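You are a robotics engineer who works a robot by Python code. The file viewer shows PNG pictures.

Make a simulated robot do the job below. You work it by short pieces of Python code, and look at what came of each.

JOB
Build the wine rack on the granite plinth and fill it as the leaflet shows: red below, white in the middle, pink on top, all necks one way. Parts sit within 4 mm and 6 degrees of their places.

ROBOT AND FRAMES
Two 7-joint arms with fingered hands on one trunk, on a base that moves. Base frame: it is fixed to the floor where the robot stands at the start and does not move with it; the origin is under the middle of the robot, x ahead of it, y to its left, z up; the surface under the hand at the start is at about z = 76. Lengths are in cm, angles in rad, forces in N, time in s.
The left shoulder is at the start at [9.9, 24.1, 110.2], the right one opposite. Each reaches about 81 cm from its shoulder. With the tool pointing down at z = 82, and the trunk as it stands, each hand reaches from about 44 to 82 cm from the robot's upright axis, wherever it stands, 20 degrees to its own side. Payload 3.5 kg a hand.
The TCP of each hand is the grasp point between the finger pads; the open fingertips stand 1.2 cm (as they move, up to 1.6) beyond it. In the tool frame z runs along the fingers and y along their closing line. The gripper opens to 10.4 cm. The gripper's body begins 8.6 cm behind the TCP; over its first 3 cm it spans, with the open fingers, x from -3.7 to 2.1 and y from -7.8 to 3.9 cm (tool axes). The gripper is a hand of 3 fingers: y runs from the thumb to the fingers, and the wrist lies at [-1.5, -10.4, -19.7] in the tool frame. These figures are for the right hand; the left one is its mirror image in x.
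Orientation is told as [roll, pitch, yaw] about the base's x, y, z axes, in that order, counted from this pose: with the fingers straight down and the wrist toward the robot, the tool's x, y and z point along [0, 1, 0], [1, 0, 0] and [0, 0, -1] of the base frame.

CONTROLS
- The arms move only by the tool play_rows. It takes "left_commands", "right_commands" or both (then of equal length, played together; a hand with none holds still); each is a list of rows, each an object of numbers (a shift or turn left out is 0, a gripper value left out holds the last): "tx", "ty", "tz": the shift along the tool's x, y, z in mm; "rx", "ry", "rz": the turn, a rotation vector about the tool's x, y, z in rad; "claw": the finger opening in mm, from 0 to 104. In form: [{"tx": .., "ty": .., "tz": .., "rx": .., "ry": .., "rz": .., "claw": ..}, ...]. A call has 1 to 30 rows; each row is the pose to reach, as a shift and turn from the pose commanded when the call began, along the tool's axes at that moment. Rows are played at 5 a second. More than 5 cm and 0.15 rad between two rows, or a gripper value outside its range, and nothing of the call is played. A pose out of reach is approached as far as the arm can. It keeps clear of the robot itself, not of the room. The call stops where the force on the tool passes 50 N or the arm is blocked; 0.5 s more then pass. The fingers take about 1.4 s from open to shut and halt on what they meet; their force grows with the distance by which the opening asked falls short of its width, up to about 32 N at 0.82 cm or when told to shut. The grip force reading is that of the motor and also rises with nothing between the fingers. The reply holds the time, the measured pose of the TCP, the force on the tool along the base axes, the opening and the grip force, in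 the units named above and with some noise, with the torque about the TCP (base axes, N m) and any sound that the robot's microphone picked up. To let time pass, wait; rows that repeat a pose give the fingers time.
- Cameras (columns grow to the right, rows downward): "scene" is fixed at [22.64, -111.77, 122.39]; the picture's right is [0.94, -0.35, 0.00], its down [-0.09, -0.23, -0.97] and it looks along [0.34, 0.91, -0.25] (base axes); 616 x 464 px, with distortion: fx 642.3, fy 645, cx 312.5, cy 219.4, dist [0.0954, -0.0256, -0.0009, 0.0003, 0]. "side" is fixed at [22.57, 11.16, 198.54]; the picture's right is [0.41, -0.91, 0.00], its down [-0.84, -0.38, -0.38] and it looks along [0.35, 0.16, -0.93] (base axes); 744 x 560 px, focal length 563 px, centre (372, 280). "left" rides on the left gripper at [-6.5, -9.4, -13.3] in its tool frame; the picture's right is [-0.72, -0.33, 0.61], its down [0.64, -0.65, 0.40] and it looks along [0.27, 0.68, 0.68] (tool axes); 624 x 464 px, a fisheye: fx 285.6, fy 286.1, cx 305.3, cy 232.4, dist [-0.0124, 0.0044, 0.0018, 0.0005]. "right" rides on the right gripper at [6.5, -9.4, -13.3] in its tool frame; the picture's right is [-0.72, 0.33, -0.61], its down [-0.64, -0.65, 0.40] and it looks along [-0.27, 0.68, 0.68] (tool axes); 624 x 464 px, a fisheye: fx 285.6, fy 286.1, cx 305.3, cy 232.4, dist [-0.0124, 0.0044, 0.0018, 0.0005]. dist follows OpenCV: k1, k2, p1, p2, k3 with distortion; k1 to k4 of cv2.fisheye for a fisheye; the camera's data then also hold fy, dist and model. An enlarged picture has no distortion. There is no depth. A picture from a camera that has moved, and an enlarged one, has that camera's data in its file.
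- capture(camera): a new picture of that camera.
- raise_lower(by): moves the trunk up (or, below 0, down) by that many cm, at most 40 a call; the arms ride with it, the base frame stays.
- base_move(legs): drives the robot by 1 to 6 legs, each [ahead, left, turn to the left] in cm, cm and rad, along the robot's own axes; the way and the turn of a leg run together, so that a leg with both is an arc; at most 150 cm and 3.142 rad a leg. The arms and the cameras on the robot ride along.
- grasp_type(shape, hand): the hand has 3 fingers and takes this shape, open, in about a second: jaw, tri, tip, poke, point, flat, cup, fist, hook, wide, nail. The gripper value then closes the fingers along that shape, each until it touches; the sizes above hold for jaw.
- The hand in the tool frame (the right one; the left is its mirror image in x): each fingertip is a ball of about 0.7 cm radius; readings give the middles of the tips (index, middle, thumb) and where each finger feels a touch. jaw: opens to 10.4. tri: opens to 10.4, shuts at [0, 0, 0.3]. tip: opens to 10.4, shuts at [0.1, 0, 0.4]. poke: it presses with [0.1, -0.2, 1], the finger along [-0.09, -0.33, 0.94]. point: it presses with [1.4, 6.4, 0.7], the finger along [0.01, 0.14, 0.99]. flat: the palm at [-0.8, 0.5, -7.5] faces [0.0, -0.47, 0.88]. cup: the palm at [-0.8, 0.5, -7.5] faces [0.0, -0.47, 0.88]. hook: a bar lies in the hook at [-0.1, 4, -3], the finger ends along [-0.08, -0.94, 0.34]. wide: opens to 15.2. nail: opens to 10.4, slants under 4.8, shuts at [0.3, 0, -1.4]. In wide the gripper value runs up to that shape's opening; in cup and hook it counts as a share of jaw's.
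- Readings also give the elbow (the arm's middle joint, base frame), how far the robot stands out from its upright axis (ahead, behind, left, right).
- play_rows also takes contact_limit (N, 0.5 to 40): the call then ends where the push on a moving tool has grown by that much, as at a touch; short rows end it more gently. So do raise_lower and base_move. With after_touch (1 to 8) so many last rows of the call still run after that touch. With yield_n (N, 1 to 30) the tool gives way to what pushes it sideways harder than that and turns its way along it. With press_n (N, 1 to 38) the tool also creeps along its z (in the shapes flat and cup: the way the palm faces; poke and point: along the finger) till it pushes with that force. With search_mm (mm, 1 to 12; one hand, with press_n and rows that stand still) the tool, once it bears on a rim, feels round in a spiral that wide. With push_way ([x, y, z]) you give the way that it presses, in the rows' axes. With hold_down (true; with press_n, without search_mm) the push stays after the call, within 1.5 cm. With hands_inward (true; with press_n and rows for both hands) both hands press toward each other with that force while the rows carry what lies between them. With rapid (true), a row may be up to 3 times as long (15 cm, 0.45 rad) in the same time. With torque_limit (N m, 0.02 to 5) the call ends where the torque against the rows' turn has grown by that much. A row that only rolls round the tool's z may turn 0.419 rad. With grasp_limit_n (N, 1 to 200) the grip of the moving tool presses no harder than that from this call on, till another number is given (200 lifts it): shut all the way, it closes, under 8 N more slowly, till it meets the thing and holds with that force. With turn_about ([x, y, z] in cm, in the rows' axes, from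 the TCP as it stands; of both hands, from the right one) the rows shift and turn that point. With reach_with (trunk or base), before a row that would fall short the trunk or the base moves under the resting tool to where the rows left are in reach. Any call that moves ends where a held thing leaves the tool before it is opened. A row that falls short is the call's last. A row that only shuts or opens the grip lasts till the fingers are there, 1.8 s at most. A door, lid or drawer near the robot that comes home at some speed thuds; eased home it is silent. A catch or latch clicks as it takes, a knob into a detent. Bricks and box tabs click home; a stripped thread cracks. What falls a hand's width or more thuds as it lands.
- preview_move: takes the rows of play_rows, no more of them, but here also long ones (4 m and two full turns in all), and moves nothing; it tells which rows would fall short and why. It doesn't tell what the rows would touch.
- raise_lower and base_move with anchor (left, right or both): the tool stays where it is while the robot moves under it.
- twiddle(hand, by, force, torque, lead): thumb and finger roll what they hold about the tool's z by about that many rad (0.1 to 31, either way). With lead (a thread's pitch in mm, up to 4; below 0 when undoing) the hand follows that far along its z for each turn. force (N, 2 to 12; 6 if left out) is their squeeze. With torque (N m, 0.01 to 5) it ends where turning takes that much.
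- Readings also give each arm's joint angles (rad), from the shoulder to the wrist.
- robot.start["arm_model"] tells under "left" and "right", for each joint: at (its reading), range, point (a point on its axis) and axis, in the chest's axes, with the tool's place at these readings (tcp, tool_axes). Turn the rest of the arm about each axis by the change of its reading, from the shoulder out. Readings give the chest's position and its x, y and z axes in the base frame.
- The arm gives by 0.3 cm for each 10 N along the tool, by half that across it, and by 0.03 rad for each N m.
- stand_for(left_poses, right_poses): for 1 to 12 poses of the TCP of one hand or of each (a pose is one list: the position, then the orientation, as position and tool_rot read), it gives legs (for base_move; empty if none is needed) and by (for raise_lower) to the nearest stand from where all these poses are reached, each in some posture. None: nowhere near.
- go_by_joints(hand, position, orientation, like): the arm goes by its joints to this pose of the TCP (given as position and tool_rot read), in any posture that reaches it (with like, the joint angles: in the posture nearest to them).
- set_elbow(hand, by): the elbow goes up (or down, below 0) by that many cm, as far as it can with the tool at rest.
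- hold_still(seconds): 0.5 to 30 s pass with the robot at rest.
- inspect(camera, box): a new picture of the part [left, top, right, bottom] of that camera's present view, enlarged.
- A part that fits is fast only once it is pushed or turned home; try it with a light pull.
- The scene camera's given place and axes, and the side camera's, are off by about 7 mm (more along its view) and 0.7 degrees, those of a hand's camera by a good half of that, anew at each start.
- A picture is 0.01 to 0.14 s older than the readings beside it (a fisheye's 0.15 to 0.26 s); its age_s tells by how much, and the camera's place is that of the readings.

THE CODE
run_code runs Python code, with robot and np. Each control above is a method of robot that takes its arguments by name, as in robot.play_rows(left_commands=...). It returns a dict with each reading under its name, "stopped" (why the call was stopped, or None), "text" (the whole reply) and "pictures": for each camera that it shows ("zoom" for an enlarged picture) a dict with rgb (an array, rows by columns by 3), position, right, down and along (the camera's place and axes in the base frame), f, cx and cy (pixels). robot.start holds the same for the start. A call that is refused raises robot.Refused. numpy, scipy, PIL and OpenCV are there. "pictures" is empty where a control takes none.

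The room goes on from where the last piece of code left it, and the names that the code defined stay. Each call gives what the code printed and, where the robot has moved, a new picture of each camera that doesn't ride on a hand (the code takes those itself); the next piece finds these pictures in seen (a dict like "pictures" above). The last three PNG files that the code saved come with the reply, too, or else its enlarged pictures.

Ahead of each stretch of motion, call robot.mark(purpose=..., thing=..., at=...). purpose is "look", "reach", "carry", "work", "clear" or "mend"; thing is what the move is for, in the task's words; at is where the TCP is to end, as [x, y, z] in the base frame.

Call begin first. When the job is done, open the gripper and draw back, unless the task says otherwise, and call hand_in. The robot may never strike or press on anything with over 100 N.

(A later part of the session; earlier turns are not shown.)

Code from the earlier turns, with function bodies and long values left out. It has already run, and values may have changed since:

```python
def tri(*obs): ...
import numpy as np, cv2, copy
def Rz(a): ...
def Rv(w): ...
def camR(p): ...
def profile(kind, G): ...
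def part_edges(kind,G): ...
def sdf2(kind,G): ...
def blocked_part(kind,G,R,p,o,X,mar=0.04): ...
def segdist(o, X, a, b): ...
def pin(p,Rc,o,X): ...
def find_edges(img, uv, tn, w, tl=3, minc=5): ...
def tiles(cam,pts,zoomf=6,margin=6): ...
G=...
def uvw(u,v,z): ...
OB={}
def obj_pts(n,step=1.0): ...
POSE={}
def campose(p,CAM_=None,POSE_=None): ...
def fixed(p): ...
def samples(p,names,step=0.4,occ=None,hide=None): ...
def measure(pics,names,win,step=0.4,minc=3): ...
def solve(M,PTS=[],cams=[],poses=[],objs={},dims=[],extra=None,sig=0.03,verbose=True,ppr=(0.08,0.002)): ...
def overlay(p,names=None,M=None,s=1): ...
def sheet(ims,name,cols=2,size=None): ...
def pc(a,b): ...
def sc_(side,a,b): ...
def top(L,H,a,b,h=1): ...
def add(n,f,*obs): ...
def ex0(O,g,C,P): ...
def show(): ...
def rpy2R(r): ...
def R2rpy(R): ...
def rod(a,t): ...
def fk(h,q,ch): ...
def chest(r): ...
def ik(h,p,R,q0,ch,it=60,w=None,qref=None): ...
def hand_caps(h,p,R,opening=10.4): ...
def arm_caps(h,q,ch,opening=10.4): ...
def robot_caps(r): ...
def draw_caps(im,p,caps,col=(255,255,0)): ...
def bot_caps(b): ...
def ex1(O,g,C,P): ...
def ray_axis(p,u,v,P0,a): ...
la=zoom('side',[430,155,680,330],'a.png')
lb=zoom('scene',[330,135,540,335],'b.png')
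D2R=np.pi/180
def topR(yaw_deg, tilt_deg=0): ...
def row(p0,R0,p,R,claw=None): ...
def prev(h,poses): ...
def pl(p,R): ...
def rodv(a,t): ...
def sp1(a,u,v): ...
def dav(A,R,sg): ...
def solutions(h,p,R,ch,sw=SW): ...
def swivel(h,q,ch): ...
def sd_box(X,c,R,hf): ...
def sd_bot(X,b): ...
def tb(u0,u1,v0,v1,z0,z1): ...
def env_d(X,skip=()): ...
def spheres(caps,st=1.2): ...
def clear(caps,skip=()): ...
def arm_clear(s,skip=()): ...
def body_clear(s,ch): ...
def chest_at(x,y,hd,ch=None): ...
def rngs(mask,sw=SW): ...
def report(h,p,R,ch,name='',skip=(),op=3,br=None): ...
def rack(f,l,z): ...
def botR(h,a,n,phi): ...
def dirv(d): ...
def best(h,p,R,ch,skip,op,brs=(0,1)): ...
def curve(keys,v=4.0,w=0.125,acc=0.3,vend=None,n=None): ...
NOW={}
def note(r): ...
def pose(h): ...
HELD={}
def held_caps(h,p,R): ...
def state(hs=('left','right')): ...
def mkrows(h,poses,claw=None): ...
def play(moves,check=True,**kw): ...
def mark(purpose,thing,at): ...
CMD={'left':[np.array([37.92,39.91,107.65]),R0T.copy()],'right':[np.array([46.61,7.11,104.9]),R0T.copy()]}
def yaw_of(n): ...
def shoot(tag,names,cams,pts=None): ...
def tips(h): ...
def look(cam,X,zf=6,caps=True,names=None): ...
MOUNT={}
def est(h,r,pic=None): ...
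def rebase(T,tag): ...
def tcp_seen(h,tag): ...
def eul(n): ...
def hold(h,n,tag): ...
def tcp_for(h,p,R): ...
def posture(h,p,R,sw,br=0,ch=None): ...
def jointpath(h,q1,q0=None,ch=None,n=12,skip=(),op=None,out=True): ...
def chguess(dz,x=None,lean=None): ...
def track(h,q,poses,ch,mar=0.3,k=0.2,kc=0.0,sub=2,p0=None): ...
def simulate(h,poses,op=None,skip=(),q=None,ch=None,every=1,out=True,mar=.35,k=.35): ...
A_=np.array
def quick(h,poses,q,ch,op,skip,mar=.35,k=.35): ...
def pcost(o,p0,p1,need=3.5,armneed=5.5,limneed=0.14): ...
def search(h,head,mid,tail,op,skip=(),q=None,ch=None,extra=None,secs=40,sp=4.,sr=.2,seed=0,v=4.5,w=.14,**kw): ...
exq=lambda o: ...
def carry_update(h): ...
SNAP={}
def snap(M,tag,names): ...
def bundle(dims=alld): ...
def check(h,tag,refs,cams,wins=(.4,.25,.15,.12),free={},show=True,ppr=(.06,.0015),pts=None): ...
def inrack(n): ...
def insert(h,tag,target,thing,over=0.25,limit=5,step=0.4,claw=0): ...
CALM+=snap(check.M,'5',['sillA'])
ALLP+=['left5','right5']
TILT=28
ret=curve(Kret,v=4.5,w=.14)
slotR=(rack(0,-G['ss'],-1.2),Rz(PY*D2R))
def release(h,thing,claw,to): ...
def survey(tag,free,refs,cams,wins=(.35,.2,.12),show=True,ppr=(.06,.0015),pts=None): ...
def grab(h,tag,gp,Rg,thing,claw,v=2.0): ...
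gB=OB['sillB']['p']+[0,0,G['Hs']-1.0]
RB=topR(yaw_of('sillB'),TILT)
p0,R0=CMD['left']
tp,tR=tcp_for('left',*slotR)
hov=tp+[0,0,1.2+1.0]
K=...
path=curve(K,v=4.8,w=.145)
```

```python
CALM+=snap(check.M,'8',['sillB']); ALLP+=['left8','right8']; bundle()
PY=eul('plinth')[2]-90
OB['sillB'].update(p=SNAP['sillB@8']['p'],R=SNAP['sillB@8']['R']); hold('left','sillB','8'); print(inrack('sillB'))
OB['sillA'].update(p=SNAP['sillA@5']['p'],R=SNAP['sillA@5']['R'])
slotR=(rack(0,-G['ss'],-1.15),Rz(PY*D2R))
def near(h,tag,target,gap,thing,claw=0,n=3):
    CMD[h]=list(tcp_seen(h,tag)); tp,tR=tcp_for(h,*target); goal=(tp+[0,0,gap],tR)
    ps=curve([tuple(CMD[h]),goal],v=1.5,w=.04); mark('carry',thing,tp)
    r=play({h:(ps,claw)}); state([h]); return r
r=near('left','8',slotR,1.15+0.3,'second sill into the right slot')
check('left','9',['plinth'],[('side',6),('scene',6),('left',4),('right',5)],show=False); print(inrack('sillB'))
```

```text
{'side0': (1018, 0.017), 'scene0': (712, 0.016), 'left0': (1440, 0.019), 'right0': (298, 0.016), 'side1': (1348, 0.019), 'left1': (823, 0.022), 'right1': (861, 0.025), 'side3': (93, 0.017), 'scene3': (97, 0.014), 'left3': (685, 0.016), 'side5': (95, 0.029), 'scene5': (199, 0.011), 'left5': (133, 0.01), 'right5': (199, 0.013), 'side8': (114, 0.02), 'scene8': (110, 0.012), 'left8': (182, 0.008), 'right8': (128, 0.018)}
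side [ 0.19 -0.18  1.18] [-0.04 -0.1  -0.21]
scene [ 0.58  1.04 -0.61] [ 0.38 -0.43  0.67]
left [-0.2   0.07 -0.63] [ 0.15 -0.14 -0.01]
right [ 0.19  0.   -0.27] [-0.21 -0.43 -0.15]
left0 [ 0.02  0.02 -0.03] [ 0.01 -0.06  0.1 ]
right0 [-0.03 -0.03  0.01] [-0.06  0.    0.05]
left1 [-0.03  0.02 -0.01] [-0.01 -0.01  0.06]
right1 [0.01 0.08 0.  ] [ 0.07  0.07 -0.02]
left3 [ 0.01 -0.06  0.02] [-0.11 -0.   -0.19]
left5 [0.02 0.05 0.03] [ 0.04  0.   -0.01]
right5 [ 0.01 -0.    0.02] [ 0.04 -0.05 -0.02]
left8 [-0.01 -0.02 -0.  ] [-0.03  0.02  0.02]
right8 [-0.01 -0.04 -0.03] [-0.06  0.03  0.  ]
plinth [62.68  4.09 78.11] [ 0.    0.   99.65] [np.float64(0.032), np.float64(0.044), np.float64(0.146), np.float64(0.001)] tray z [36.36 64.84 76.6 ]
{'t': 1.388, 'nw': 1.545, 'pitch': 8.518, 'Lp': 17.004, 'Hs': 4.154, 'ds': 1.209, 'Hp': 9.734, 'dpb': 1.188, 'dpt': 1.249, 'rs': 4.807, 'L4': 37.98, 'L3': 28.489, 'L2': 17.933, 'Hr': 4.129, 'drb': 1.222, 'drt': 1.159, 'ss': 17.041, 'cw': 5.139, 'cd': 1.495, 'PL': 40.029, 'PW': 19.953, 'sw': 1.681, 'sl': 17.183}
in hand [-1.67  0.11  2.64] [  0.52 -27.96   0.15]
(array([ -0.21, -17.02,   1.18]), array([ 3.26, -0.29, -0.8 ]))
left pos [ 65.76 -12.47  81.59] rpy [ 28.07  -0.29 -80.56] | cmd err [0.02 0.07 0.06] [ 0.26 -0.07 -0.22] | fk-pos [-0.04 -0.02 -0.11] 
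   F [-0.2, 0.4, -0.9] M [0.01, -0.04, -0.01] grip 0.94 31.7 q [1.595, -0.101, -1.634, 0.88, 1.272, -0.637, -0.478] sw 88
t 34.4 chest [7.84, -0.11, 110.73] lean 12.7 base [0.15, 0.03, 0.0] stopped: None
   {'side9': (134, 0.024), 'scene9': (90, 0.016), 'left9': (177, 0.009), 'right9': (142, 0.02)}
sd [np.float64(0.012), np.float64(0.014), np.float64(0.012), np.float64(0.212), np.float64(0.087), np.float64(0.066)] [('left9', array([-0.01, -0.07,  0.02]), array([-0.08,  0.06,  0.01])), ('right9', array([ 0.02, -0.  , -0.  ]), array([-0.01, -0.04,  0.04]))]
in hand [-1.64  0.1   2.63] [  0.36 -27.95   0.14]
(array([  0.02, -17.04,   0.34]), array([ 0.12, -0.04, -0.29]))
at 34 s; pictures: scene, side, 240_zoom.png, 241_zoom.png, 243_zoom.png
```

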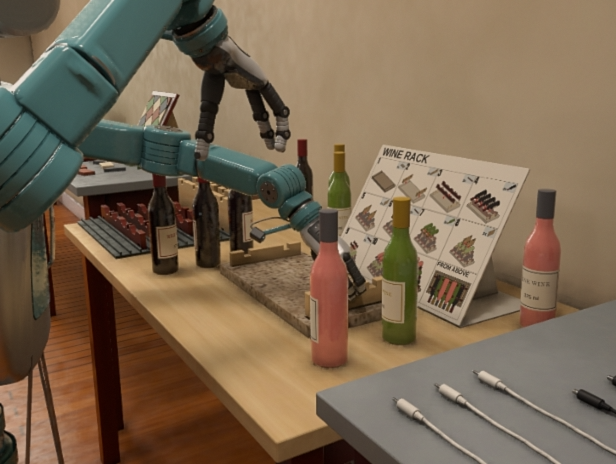

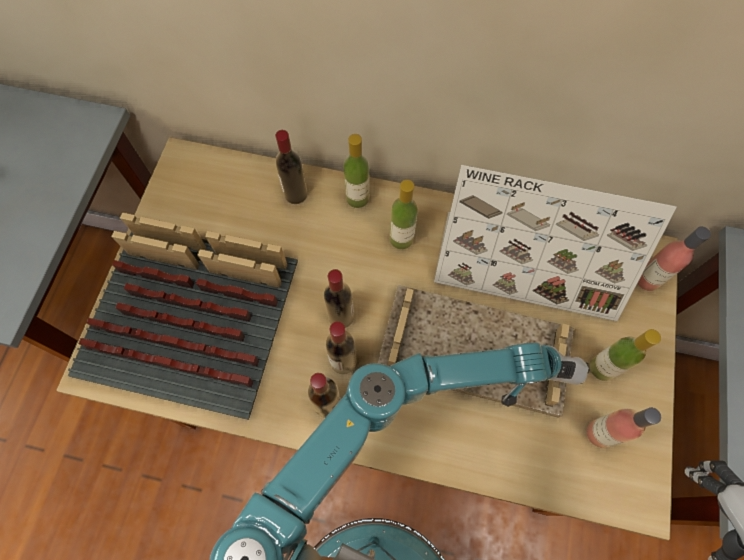

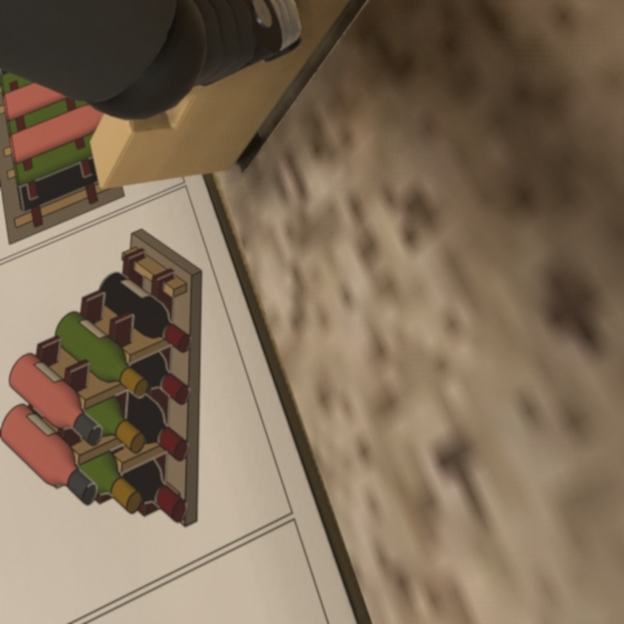

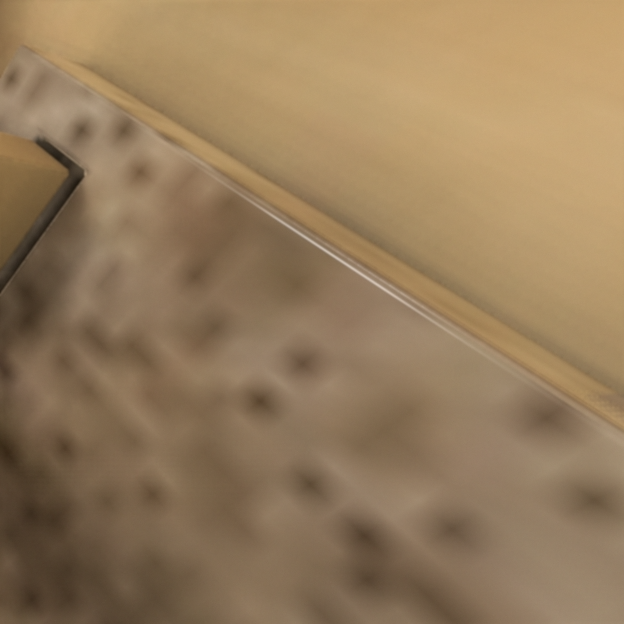

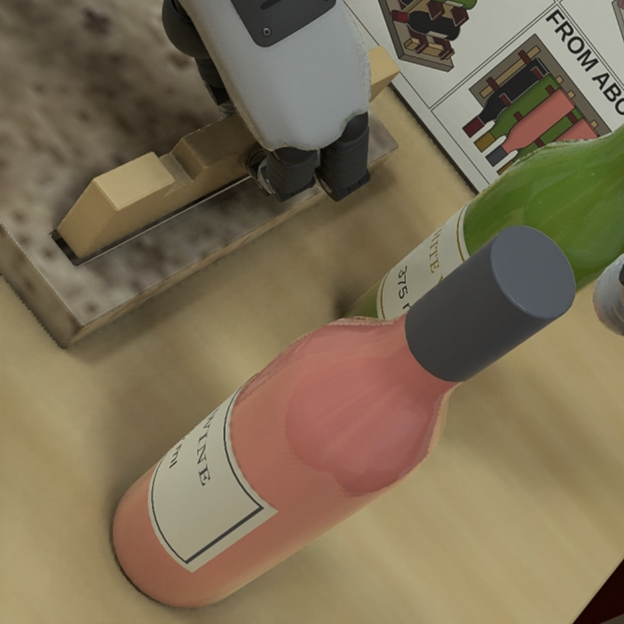

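```python
r=insert('left','9',slotR,'second sill into the right slot')
check('left','10',['plinth'],[('side',6),('scene',6),('left',4),('right',5)],show=True); print(inrack('sillB'))
# rectified leaflet top view from the side and scene cameras
def rectify(p,O,ex,ey,w,h,res):
    gx,gy=np.meshgrid((np.arange(int(w*res))+.5)/res,(np.arange(int(h*res))+.5)/res); X=O+gx[...,None]*ex+gy[...,None]*ey
    R,o=campose(p); uv,_=pin(p,R,o,X); return cv2.remap(p['rgb'],(uv[...,0]-.5).astype(np.float32),(uv[...,1]-.5).astype(np.float32),cv2.INTER_CUBIC)
LFc=[tri((fixed(la),94,49),(fixed(lb),189,22))[0],tri((fixed(la),734,173),(fixed(lb),524,78))[0],tri((fixed(la),558,513),(fixed(lb),366,441))[0]]
lex=(LFc[1]-LFc[0]); lw=np.linalg.norm(lex); lex/=lw; ley=LFc[2]-LFc[1]; ley-=(ley@lex)*lex; lh=np.linalg.norm(ley); ley/=lh; print(lw,lh)
O=LFc[0]+lex*30.5+ley*20.3; ctr=O+lex*5.2+ley*4.5
ims=[]
for cam in('side','scene'):
    acc=[]
    for i in range(3): p=look(cam,ctr,6); acc.append(rectify(p,O,lex,ley,11,9,85).astype(float))
    ims.append(np.mean(acc,0).astype(np.uint8))
TOPV=ims; sheet(ims,'b.png',2)
```

```text
left pos [ 65.66 -12.43  81.33] rpy [ 27.67  -0.63 -80.16] | cmd err [0. 0. 0.] [0. 0. 0.] | fk-pos [ 0.07 -0.08 -0.01] 
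   F [-0.3, 0.0, 2.1] M [-0.03, 0.04, -0.06] grip 0.91 32.0 q [1.588, -0.099, -1.63, 0.881, 1.26, -0.63, -0.464] sw 87
t 35.8 chest [7.82, -0.11, 110.73] lean 12.7 base [0.15, 0.03, 0.0] stopped: stopped in row 4 (left hand): the force on the tool changed by as much as was asked; the commanded pose now lies on the row's line, as far along as the tool got
from seat [-0.01  0.08  1.27] [[-0.47, 0.92, 0.31], [1.09, 0.69, 0.24], [-0.09, -0.68, 0.2]] ["stopped in row 4 (left hand): the force on the tool changed by as much as was asked; the commanded pose now lies on the row's line, as far along as the tool got"]
   {'side10': (80, 0.03), 'scene10': (80, 0.016), 'left10': (132, 0.02), 'right10': (75, 0.022)}
sd [np.float64(0.019), np.float64(0.02), np.float64(0.016), np.float64(0.418), np.float64(0.148), np.float64(0.139)] [('left10', array([-0.03, -0.04, -0.06]), array([-0.04,  0.09, -0.  ])), ('right10', array([0.02, 0.01, 0.  ]), array([ 0.  , -0.02,  0.  ]))]
in hand [-1.62 -0.3   2.35] [  7.11 -27.78   0.24]
(array([ -0.19, -16.62,   0.31]), array([6.23, 0.08, 1.65]))
41.94875426280211 30.113245322991023
at 36 s; pictures: scene, side, a.png, b.png
```

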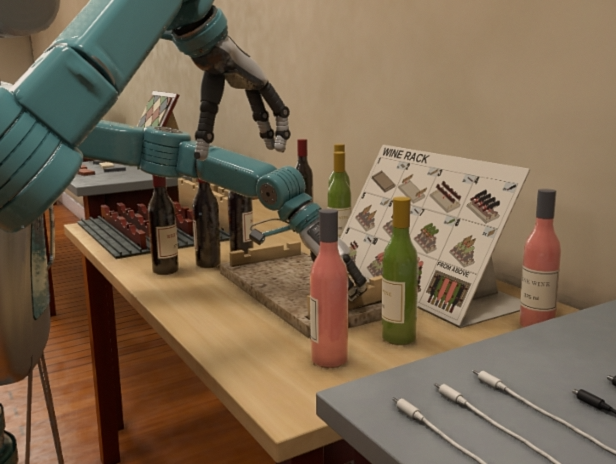

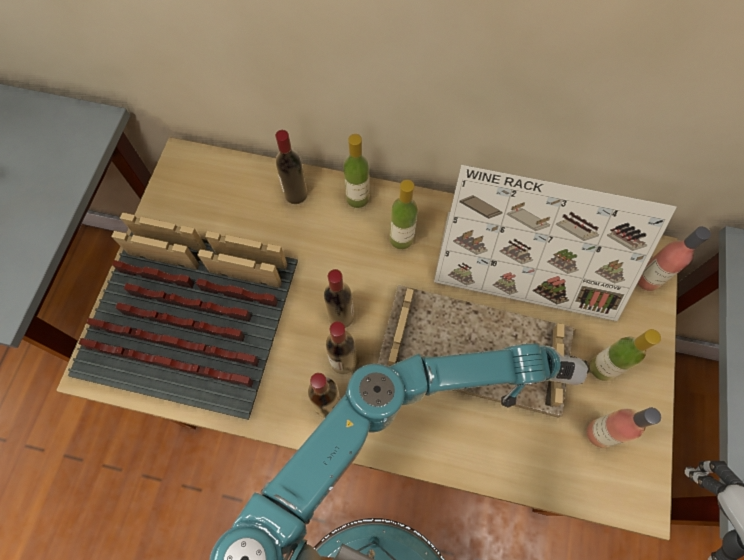

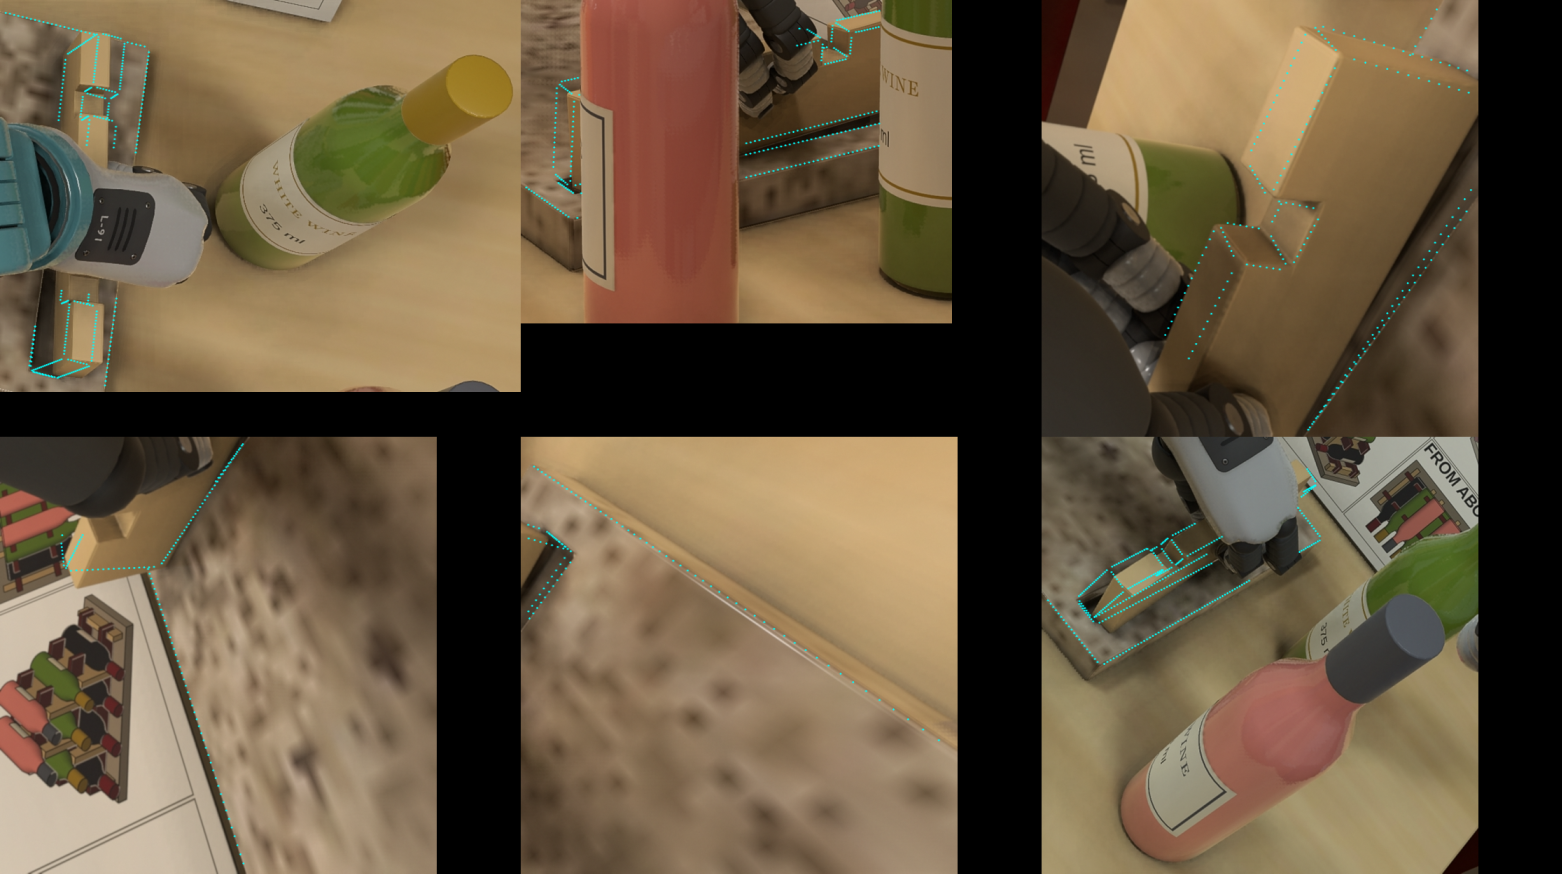

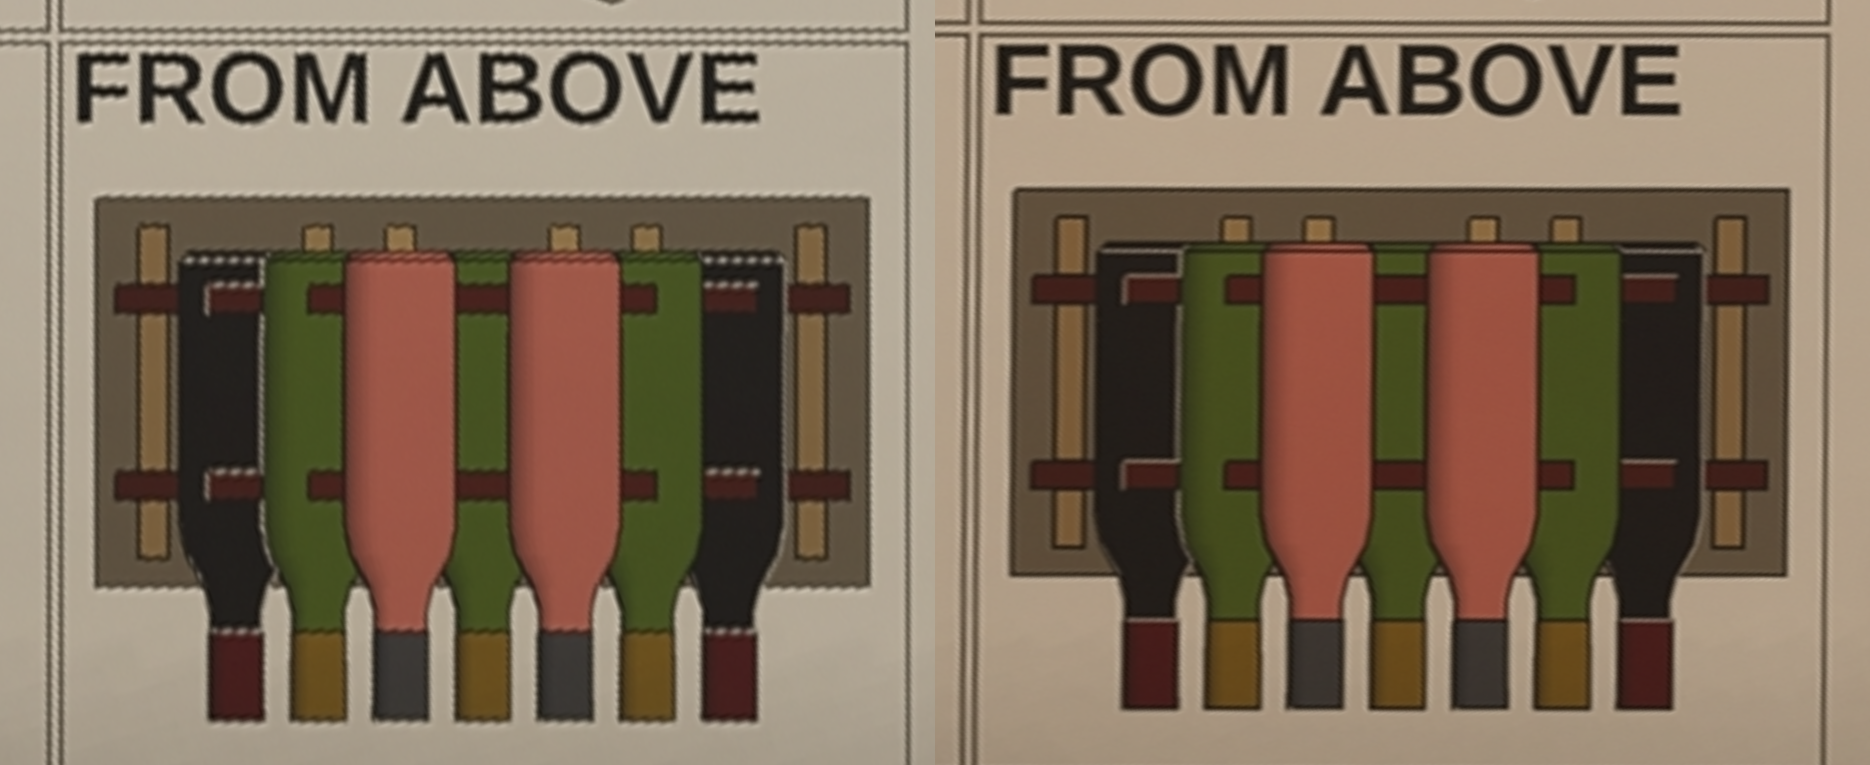

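```python
T=check.T; t,R=tcp_seen('left','10'); n='sillB'
q9=HELD['left']; t9,R9=tcp_seen('left','9')
base_q=A_([-1.64,0.1,2.63]); base_Q=Rv(A_([0.36,-27.95,0.14])*D2R)@np.diag([1,-1,-1])
def score(M,n): 
    r=np.concatenate([m['res'] for m in M if m['n']==n]); return int((abs(r)<.04).sum()),len(r)
def refit(h,tag,T,n,q,Q,angles,refs):
    t,R=tcp_seen(h,tag); out=[]; c=A_([0,0,.3])
    for a in angles:
        X=Rv([a*D2R,0,0]); OB[n].update(p=t+R@(c+X@(q-c)),R=R@X@Q)
        for win in(.4,.25,.15,.12):
            M=measure(T,[n],win); solve(M,objs={n:range(6)},verbose=False)
        out.append((score(M,n),OB[n]['p'].copy(),OB[n]['R'].copy())); print(a,out[-1][0],inrack(n))
    b=max(out,key=lambda o:o[0][0]); OB[n].update(p=b[1],R=b[2]); hold(h,n,tag)
refit('left','10',T,n,base_q,base_Q,(-15,-8,0,8,14,20),['plinth'])
sheet([overlay(p) for p in T][:6],'a.png',3,size=.7)
```

```text
-15 (64, 130) (array([ -0.2 , -17.77,   0.29]), array([-14.25,  -0.94,  -6.39]))
-8 (51, 111) (array([  0.09, -17.38,   0.04]), array([-9.46, -1.01, -3.19]))
0 (83, 161) (array([ -0.22, -16.78,   0.1 ]), array([6.57, 1.55, 0.33]))
8 (264, 346) (array([  0.01, -17.2 ,   0.11]), array([-3.88, -0.  ,  5.81]))
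14 (265, 346) (array([  0.01, -17.2 ,   0.11]), array([-3.87, -0.  ,  5.81]))
20 (99, 168) (array([ -0.07, -16.59,   0.07]), array([9.91, 0.38, 9.15]))
in hand [-1.54  0.28  2.62] [ -1.79 -27.4   -6.27]
at 36 s; pictures: a.png
```

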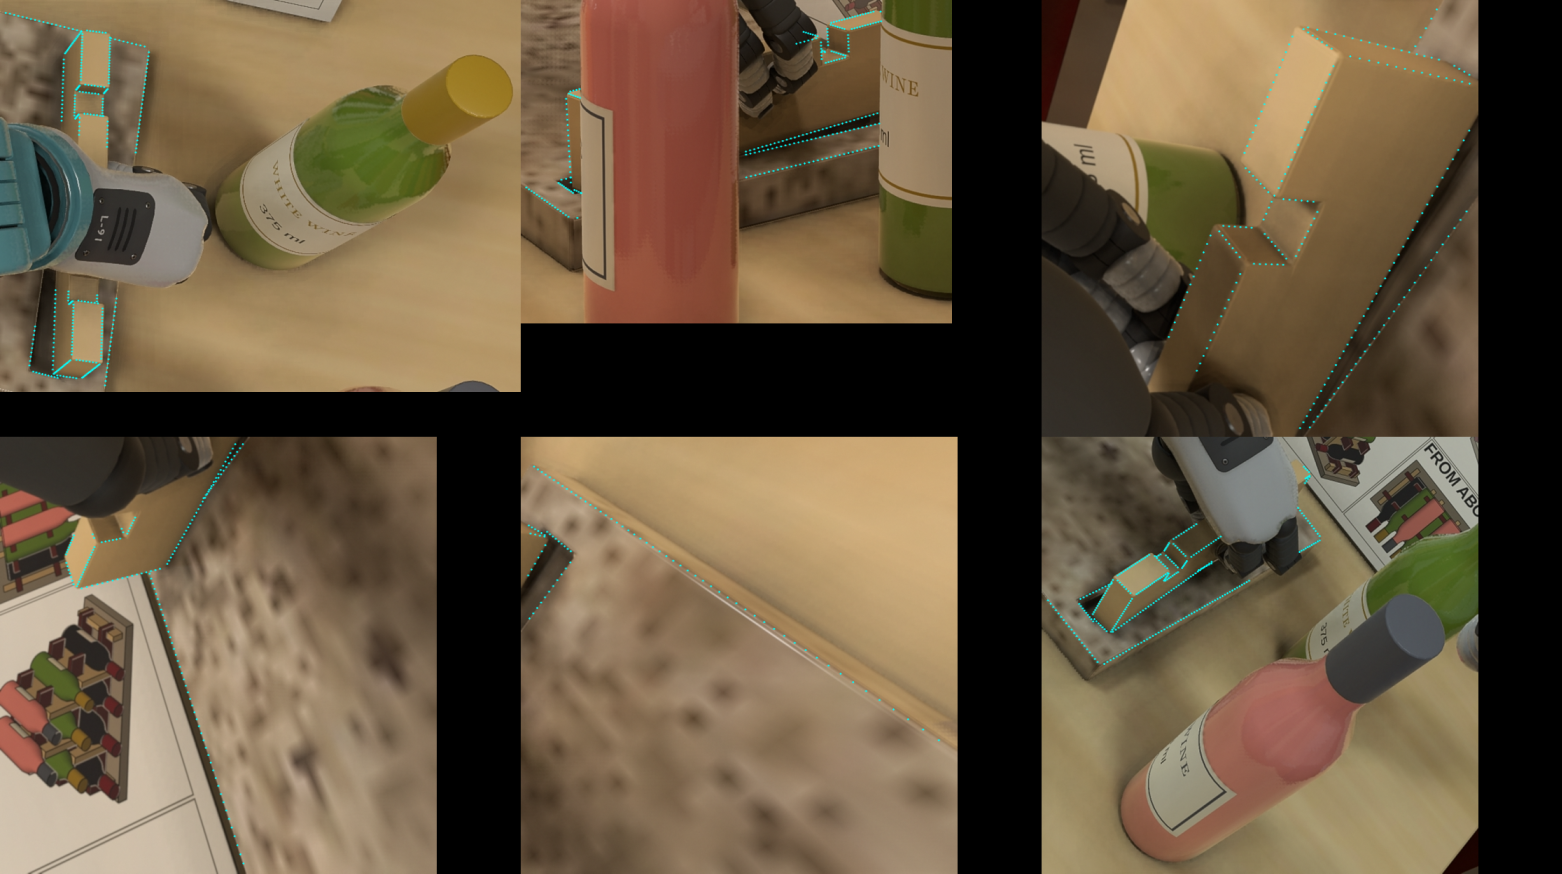

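```python
CMD['left']=list(tcp_seen('left','10')); p0,R0=CMD['left']
mark('mend','second sill, caught on the rim of the slot',p0+[0,0,.4])
r=play({'left':([(p0+[0,0,.2],R0),(p0+[0,0,.4],R0)],0)}); state(['left']); print(NOW['left_touch'],NOW['left_fingertips'])
carry_update('left'); T=shoot('11',['sillB'],[('side',6),('scene',6),('left',4),('right',5)]); rebase(T,'11')
def refit2(h,tag,T,n,guesses,refs,ppr=(.06,.0015)):
    out=[]; poses=sorted(set(p['pose'] for p in T if p['cam'] in MOUNT)); t,R=tcp_seen(h,tag)
    for q,Q in guesses:
        OB[n].update(p=t+R@q,R=R@Q)
        for win in(.4,.25,.15):
            M=measure(T,[n],win); solve(M,objs={n:range(6)},verbose=False)
        out.append((score(M,n),OB[n]['p'].copy(),OB[n]['R'].copy()))
    print([o[0] for o in out]); b=max(out,key=lambda o:o[0][0]); OB[n].update(p=b[1],R=b[2])
    for win in(.2,.12):
        M=measure(T,[n]+refs,win); solve(M,poses=poses,objs={n:range(6)},ppr=ppr,verbose=win<.15)
    hold(h,n,tag); check.T=T; check.M=M; print(inrack(n))
refit2('left','11',T,'sillB',[HELD['left'][1:],(base_q,base_Q),(base_q,Rv([-.02,0,-.05])@base_Q)],['plinth'])
sheet([overlay(p) for p in T][:6],'a.png',3,size=.7)
```

```text
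left pos [ 65.76 -12.58  81.64] rpy [ 27.73  -0.57 -80.1 ] | cmd err [ 0.1  -0.04 -0.02] [ 0.1  -0.05  0.06] | fk-pos [-0.21 -0.05 -0.04] 
   F [-0.4, 0.4, -0.4] M [0.0, 0.0, 0.0] grip 0.91 32.3 q [1.593, -0.096, -1.628, 0.894, 1.257, -0.637, -0.454] sw 87
t 36.6 chest [7.84, -0.11, 110.73] lean 12.7 base [0.15, 0.03, 0.0] stopped: None
[[-0.44, 0.87, 0.24], [1.16, 0.73, 0.33], [0.04, -0.63, 0.19]] [[-0.45, 1.31, 0.32], [1.23, 1.19, 0.19], [-0.13, -1.12, 0.35]]
[(225, 348), (82, 181), (228, 348)]
   {'side11': (130, 0.017), 'scene11': (91, 0.017), 'left11': (190, 0.018), 'right11': (114, 0.027)}
in hand [-1.49  0.32  2.67] [ -1.83 -26.35  -7.67]
(array([  0.05, -17.2 ,   0.38]), array([-4.2 , -1.08,  7.22]))
at 37 s; pictures: scene, side, a.png
```

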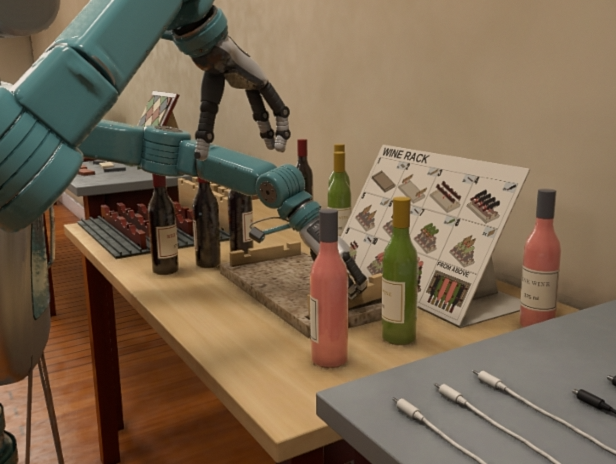

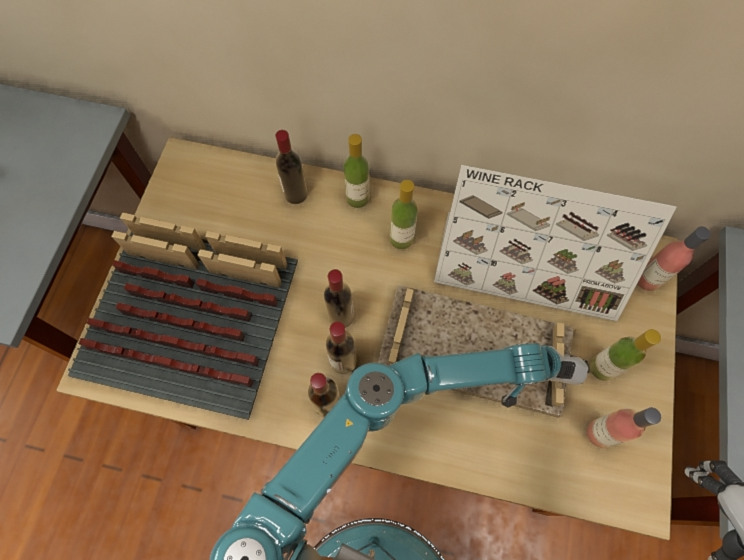

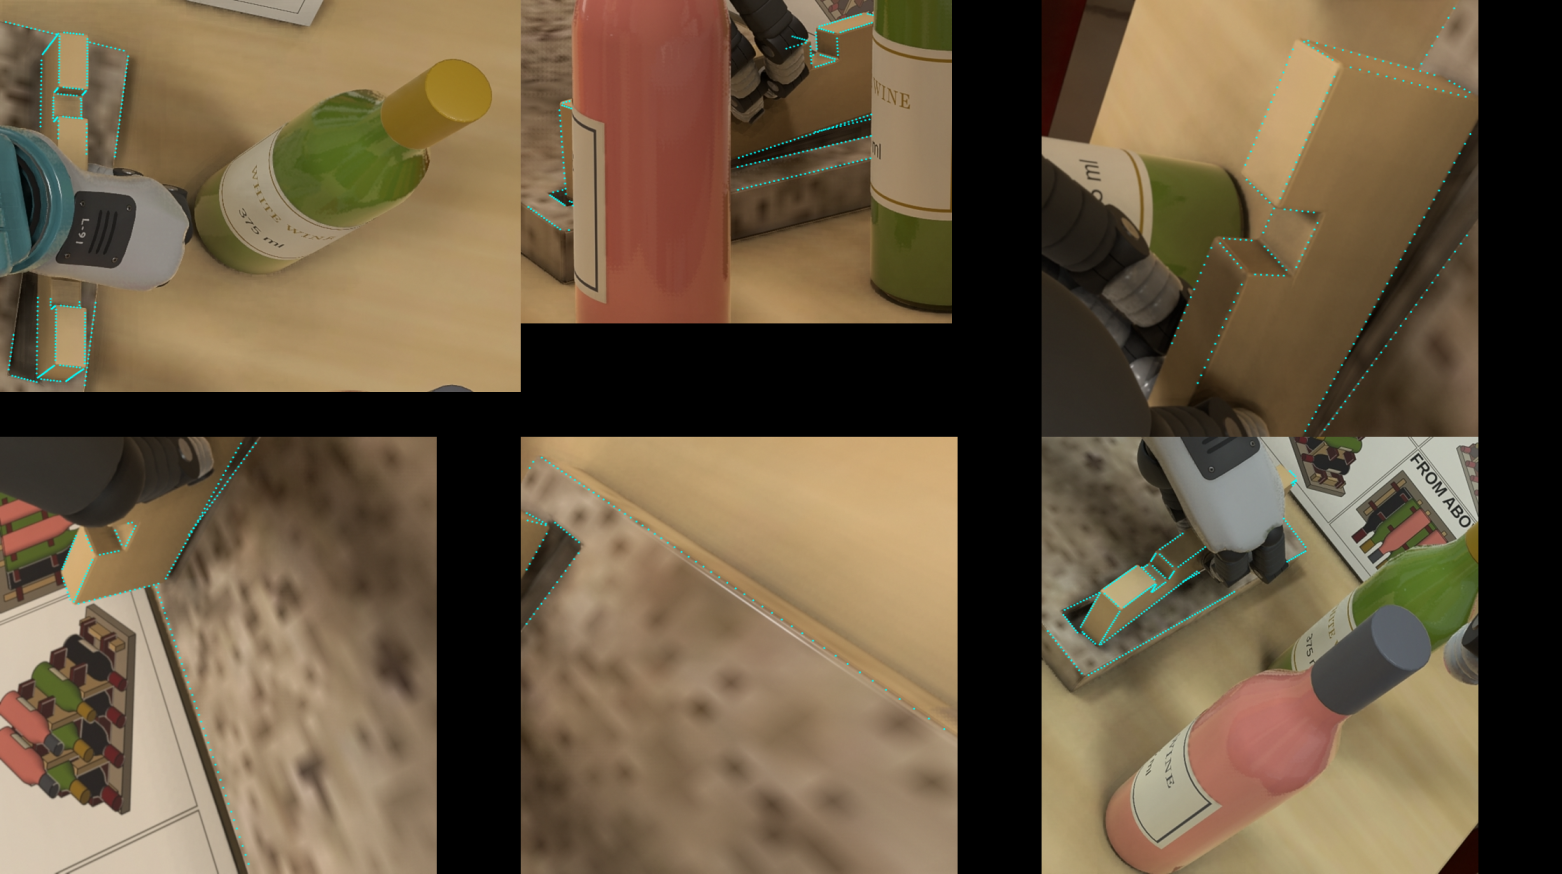

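```python
def near(h,tag,target,gap,thing,claw=0,purpose='carry'):
    CMD[h]=list(tcp_seen(h,tag)); tp,tR=tcp_for(h,*target); goal=(tp+[0,0,gap],tR)
    ps=curve([tuple(CMD[h]),goal],v=1.5,w=.05); mark(purpose,thing,tp)
    r=play({h:(ps,claw)}); state([h]); print(NOW.get(h+'_touch'),NOW[h+'_fingertips']); return r
CAMS=[('side',6),('scene',6),('left',4),('right',5)]
r=near('left','11',slotR,1.15+0.3,'second sill, squared over the right slot',purpose='mend')
check('left','12',['plinth'],CAMS,show=True); print(inrack('sillB'),score(check.M,'sillB'))
```

```text
left pos [ 65.66 -12.5   81.67] rpy [ 26.36   3.32 -87.2 ] | cmd err [-0.02  0.07  0.18] [-0.16 -0.18  0.14] | fk-pos [ 0.07 -0.01 -0.19] 
   F [-0.8, -0.5, -0.1] M [0.01, 0.03, 0.03] grip 0.86 31.7 q [1.581, -0.162, -1.55, 0.726, 1.452, -0.731, -0.824] sw 83
t 38.1 chest [7.84, -0.11, 110.73] lean 12.7 base [0.15, 0.03, 0.0] stopped: None
[[-0.37, 0.89, 0.26], [1.18, 0.77, 0.21], [0.06, -0.6, 0.22]] [[-0.45, 1.31, 0.32], [1.23, 1.19, 0.19], [0.01, -1.1, 0.25]]
   {'side12': (127, 0.022), 'scene12': (91, 0.013), 'left12': (190, 0.016), 'right12': (139, 0.024)}
sd [np.float64(0.012), np.float64(0.016), np.float64(0.012), np.float64(0.243), np.float64(0.1), np.float64(0.066)] [('left12', array([ 0.03, -0.03, -0.04]), array([-0.02,  0.06,  0.08])), ('right12', array([ 0.  , -0.03,  0.01]), array([-0.04, -0.05, -0.05]))]
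in hand [-1.43  0.29  2.68] [ -1.65 -26.31  -6.09]
(array([  0.14, -16.99,   0.34]), array([ 0.35, -0.14, -1.29])) (251, 344)
at 38 s; pictures: scene, side, a.png
```

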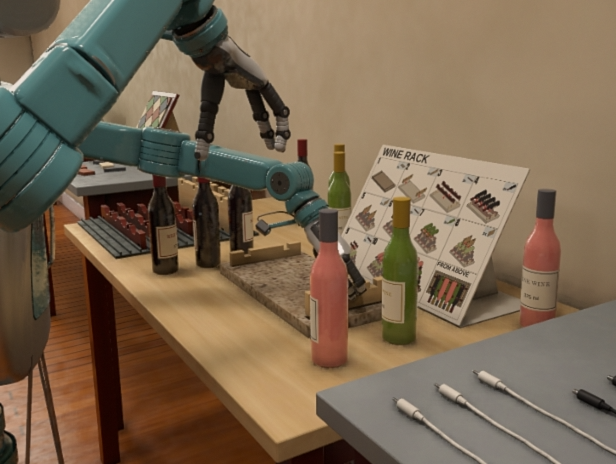

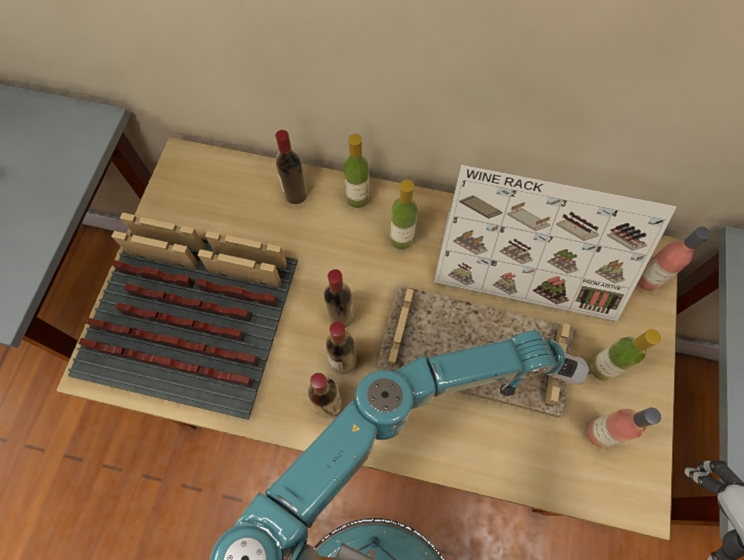

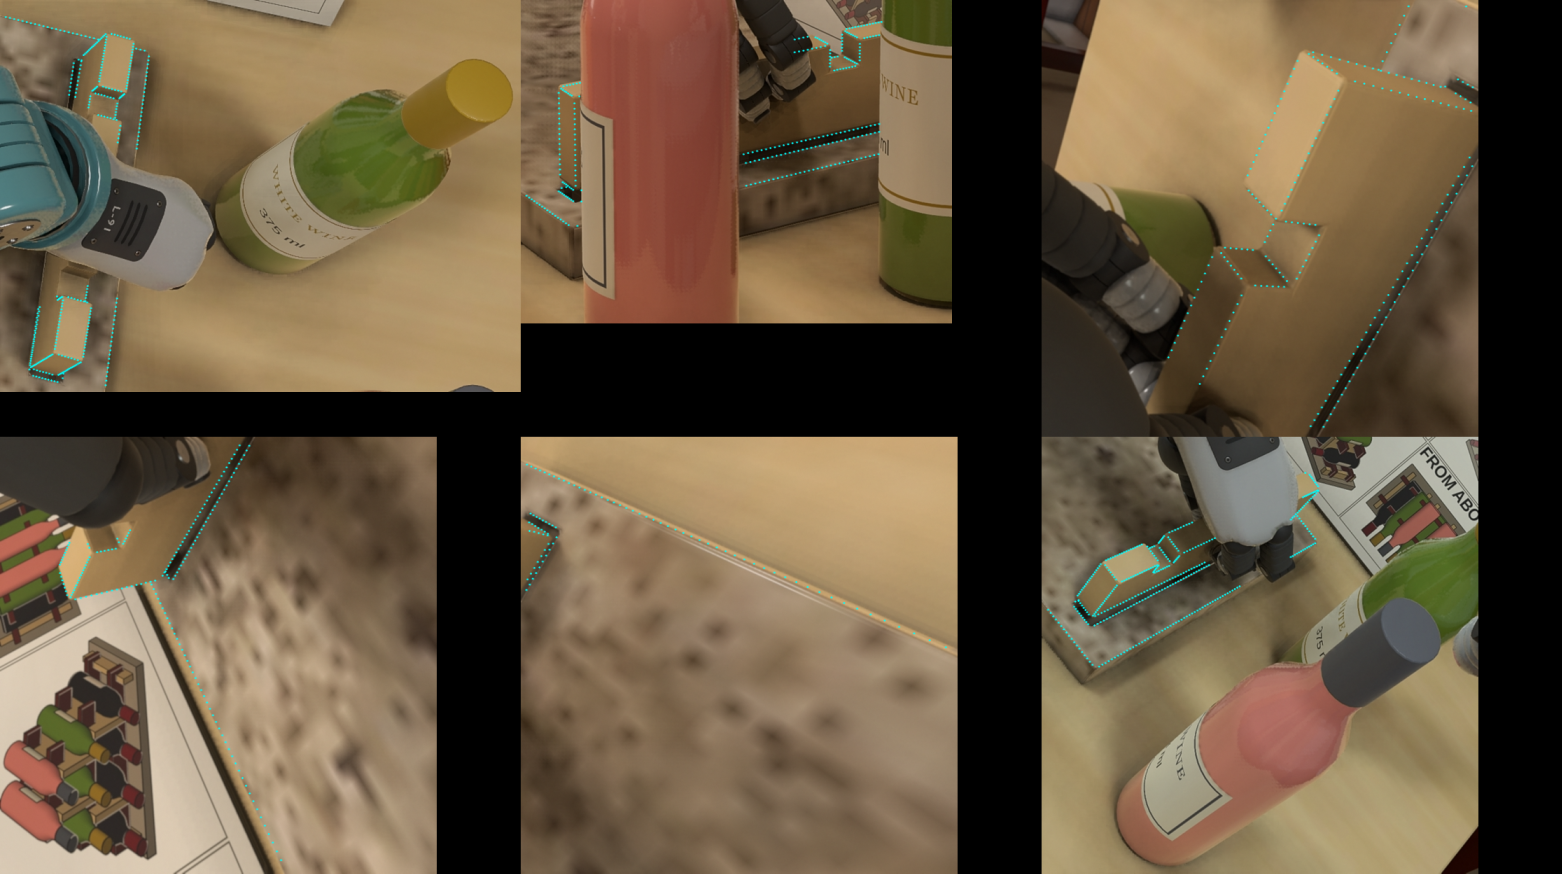

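```python
def near(h,tag,target,gap,thing,claw=0,purpose='carry',**kw):
    CMD[h]=list(tcp_seen(h,tag)); tp,tR=tcp_for(h,*target); goal=(tp+[0,0,gap],tR)
    ps=curve([tuple(CMD[h]),goal],v=1.5,w=.05); mark(purpose,thing,tp)
    r=play({h:(ps,claw)},**kw); state([h]); print(NOW.get(h+'_touch'),NOW[h+'_fingertips']); return r
r=near('left','12',slotR,1.15+0.3,'second sill, squared over the right slot',purpose='mend',grasp_limit_n=14)
print([l for l in r['text'].split('\n') if 'left' in l and 'grip' in l or ':' not in l])
q0,Q0=HELD['left'][1:]
carry_update('left'); T=shoot('13',['sillB'],CAMS); rebase(T,'13')
refit2('left','13',T,'sillB',[(q0,Q0),(base_q,base_Q),(base_q,Rv([-.02,0,-.05])@base_Q)],['plinth'])
sheet([overlay(p) for p in T][:6],'a.png',3,size=.6)
```

```text
left pos [ 65.54 -12.58  81.53] rpy [ 26.18   3.44 -86.29] | cmd err [-0.08 -0.01  0.06] [ 0.48  0.04 -0.43] | fk-pos [ 0.08 -0.05 -0.  ] 
   F [-1.2, 0.3, -0.5] M [0.03, -0.02, 0.01] grip 1.1 15.0 q [1.585, -0.162, -1.56, 0.738, 1.433, -0.728, -0.78] sw 83
t 39.1 chest [7.84, -0.12, 110.73] lean 12.7 base [0.15, 0.03, 0.0] stopped: None
[[-0.56, 0.71, 0.31], [1.25, 0.92, 0.41], [0.23, -0.74, 0.33]] [[-0.58, 1.14, 0.23], [1.03, 1.37, 0.46], [0.32, -1.13, 0.36]]
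['left_grip_width: 1.1', 'left_grip_force: 15.0']
[(54, 140), (75, 139), (62, 135)]
   {'side13': (64, 0.021), 'scene13': (76, 0.015), 'left13': (90, 0.019), 'right13': (77, 0.015)}
in hand [-1.77 -0.12  2.38] [  5.15 -30.37   1.13]
(array([ -0.36, -16.59,   0.5 ]), array([ 8.61,  4.16, -5.41]))
at 39 s; pictures: scene, side, a.png
```

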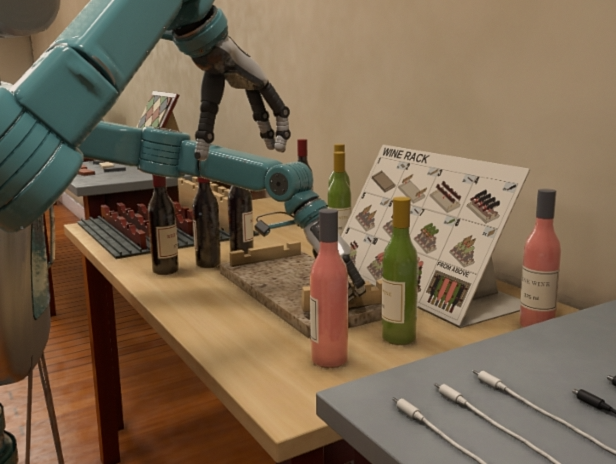

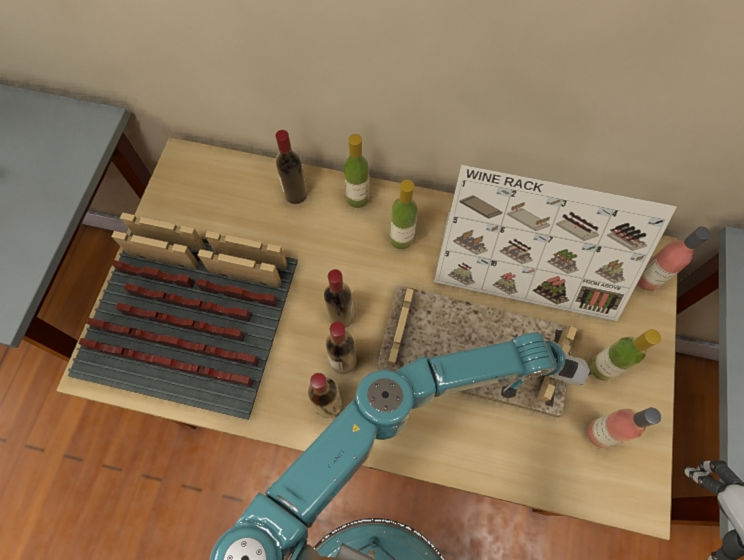

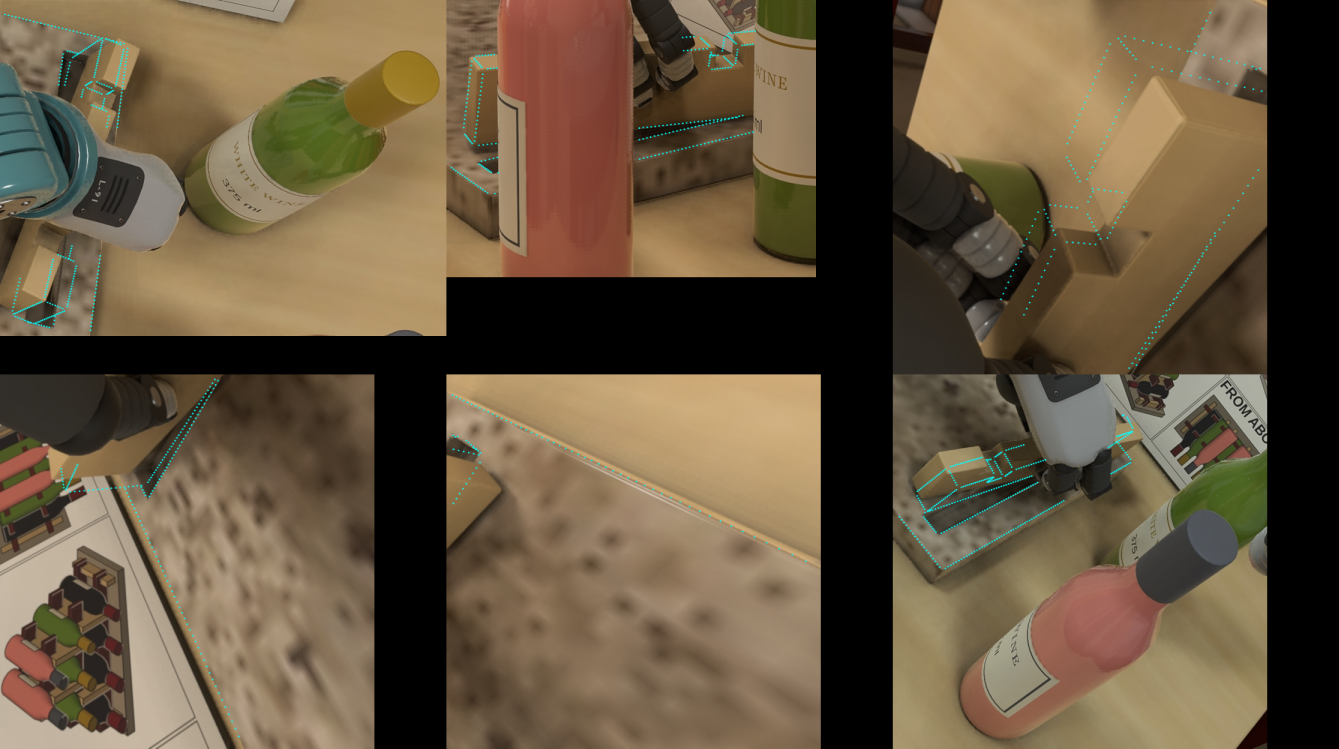

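```python
def guesses(q,Q,zs=(0,),xs=(0,)):
    c=A_([0,0,.3]); return [(c+Rv([x*D2R,0,z*D2R])@(q-c),Rv([x*D2R,0,z*D2R])@Q) for z in zs for x in xs]
refit2('left','13',T,'sillB',guesses(base_q,base_Q,(4,7,10),(-3,2)),['plinth'])
print(score(check.M,'sillB'))
r=robot.hold_still(seconds=1.0); note(r); print(NOW['clock'],NOW['left_grip_width'],NOW['left_grip_force'],NOW['left_touch'],NOW['left_fingertips'],NOW['left_contact_force'],NOW['left_moment'])
q0,Q0=HELD['left'][1:]
T=shoot('14',['sillB'],CAMS); rebase(T,'14')
refit2('left','14',T,'sillB',guesses(q0,Q0,(0,-3,3)),['plinth'])
sheet([overlay(p) for p in T][:6],'a.png',3,size=.6)
```

```text
[(209, 317), (210, 317), (209, 317), (209, 317), (212, 317), (209, 318)]
   {'side13': (113, 0.025), 'scene13': (94, 0.016), 'left13': (157, 0.018), 'right13': (151, 0.021)}
in hand [-1.39 -0.17  2.67] [  1.71 -27.3    7.25]
(array([  0.1 , -16.59,   0.41]), array([  6.59,   1.69, -12.41]))
(219, 315)
40.1 1.05 13.8 [[-0.63, 0.66, 0.34], [1.16, 0.84, 0.41], [0.22, -0.7, 0.26]] [[-0.58, 1.14, 0.23], [1.03, 1.37, 0.46], [0.2, -1.2, 0.22]] [0.1, -1.0, 0.0] [0.01, 0.01, 0.01]
[(249, 332), (249, 332), (177, 267)]
   {'side14': (127, 0.021), 'scene14': (94, 0.013), 'left14': (163, 0.011), 'right14': (148, 0.02)}
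in hand [-1.39 -0.11  2.68] [  1.14 -26.63   4.03]
(array([  0.08, -16.69,   0.37]), array([ 5.37,  0.71, -9.56]))
at 40 s; pictures: scene, side, a.png
```

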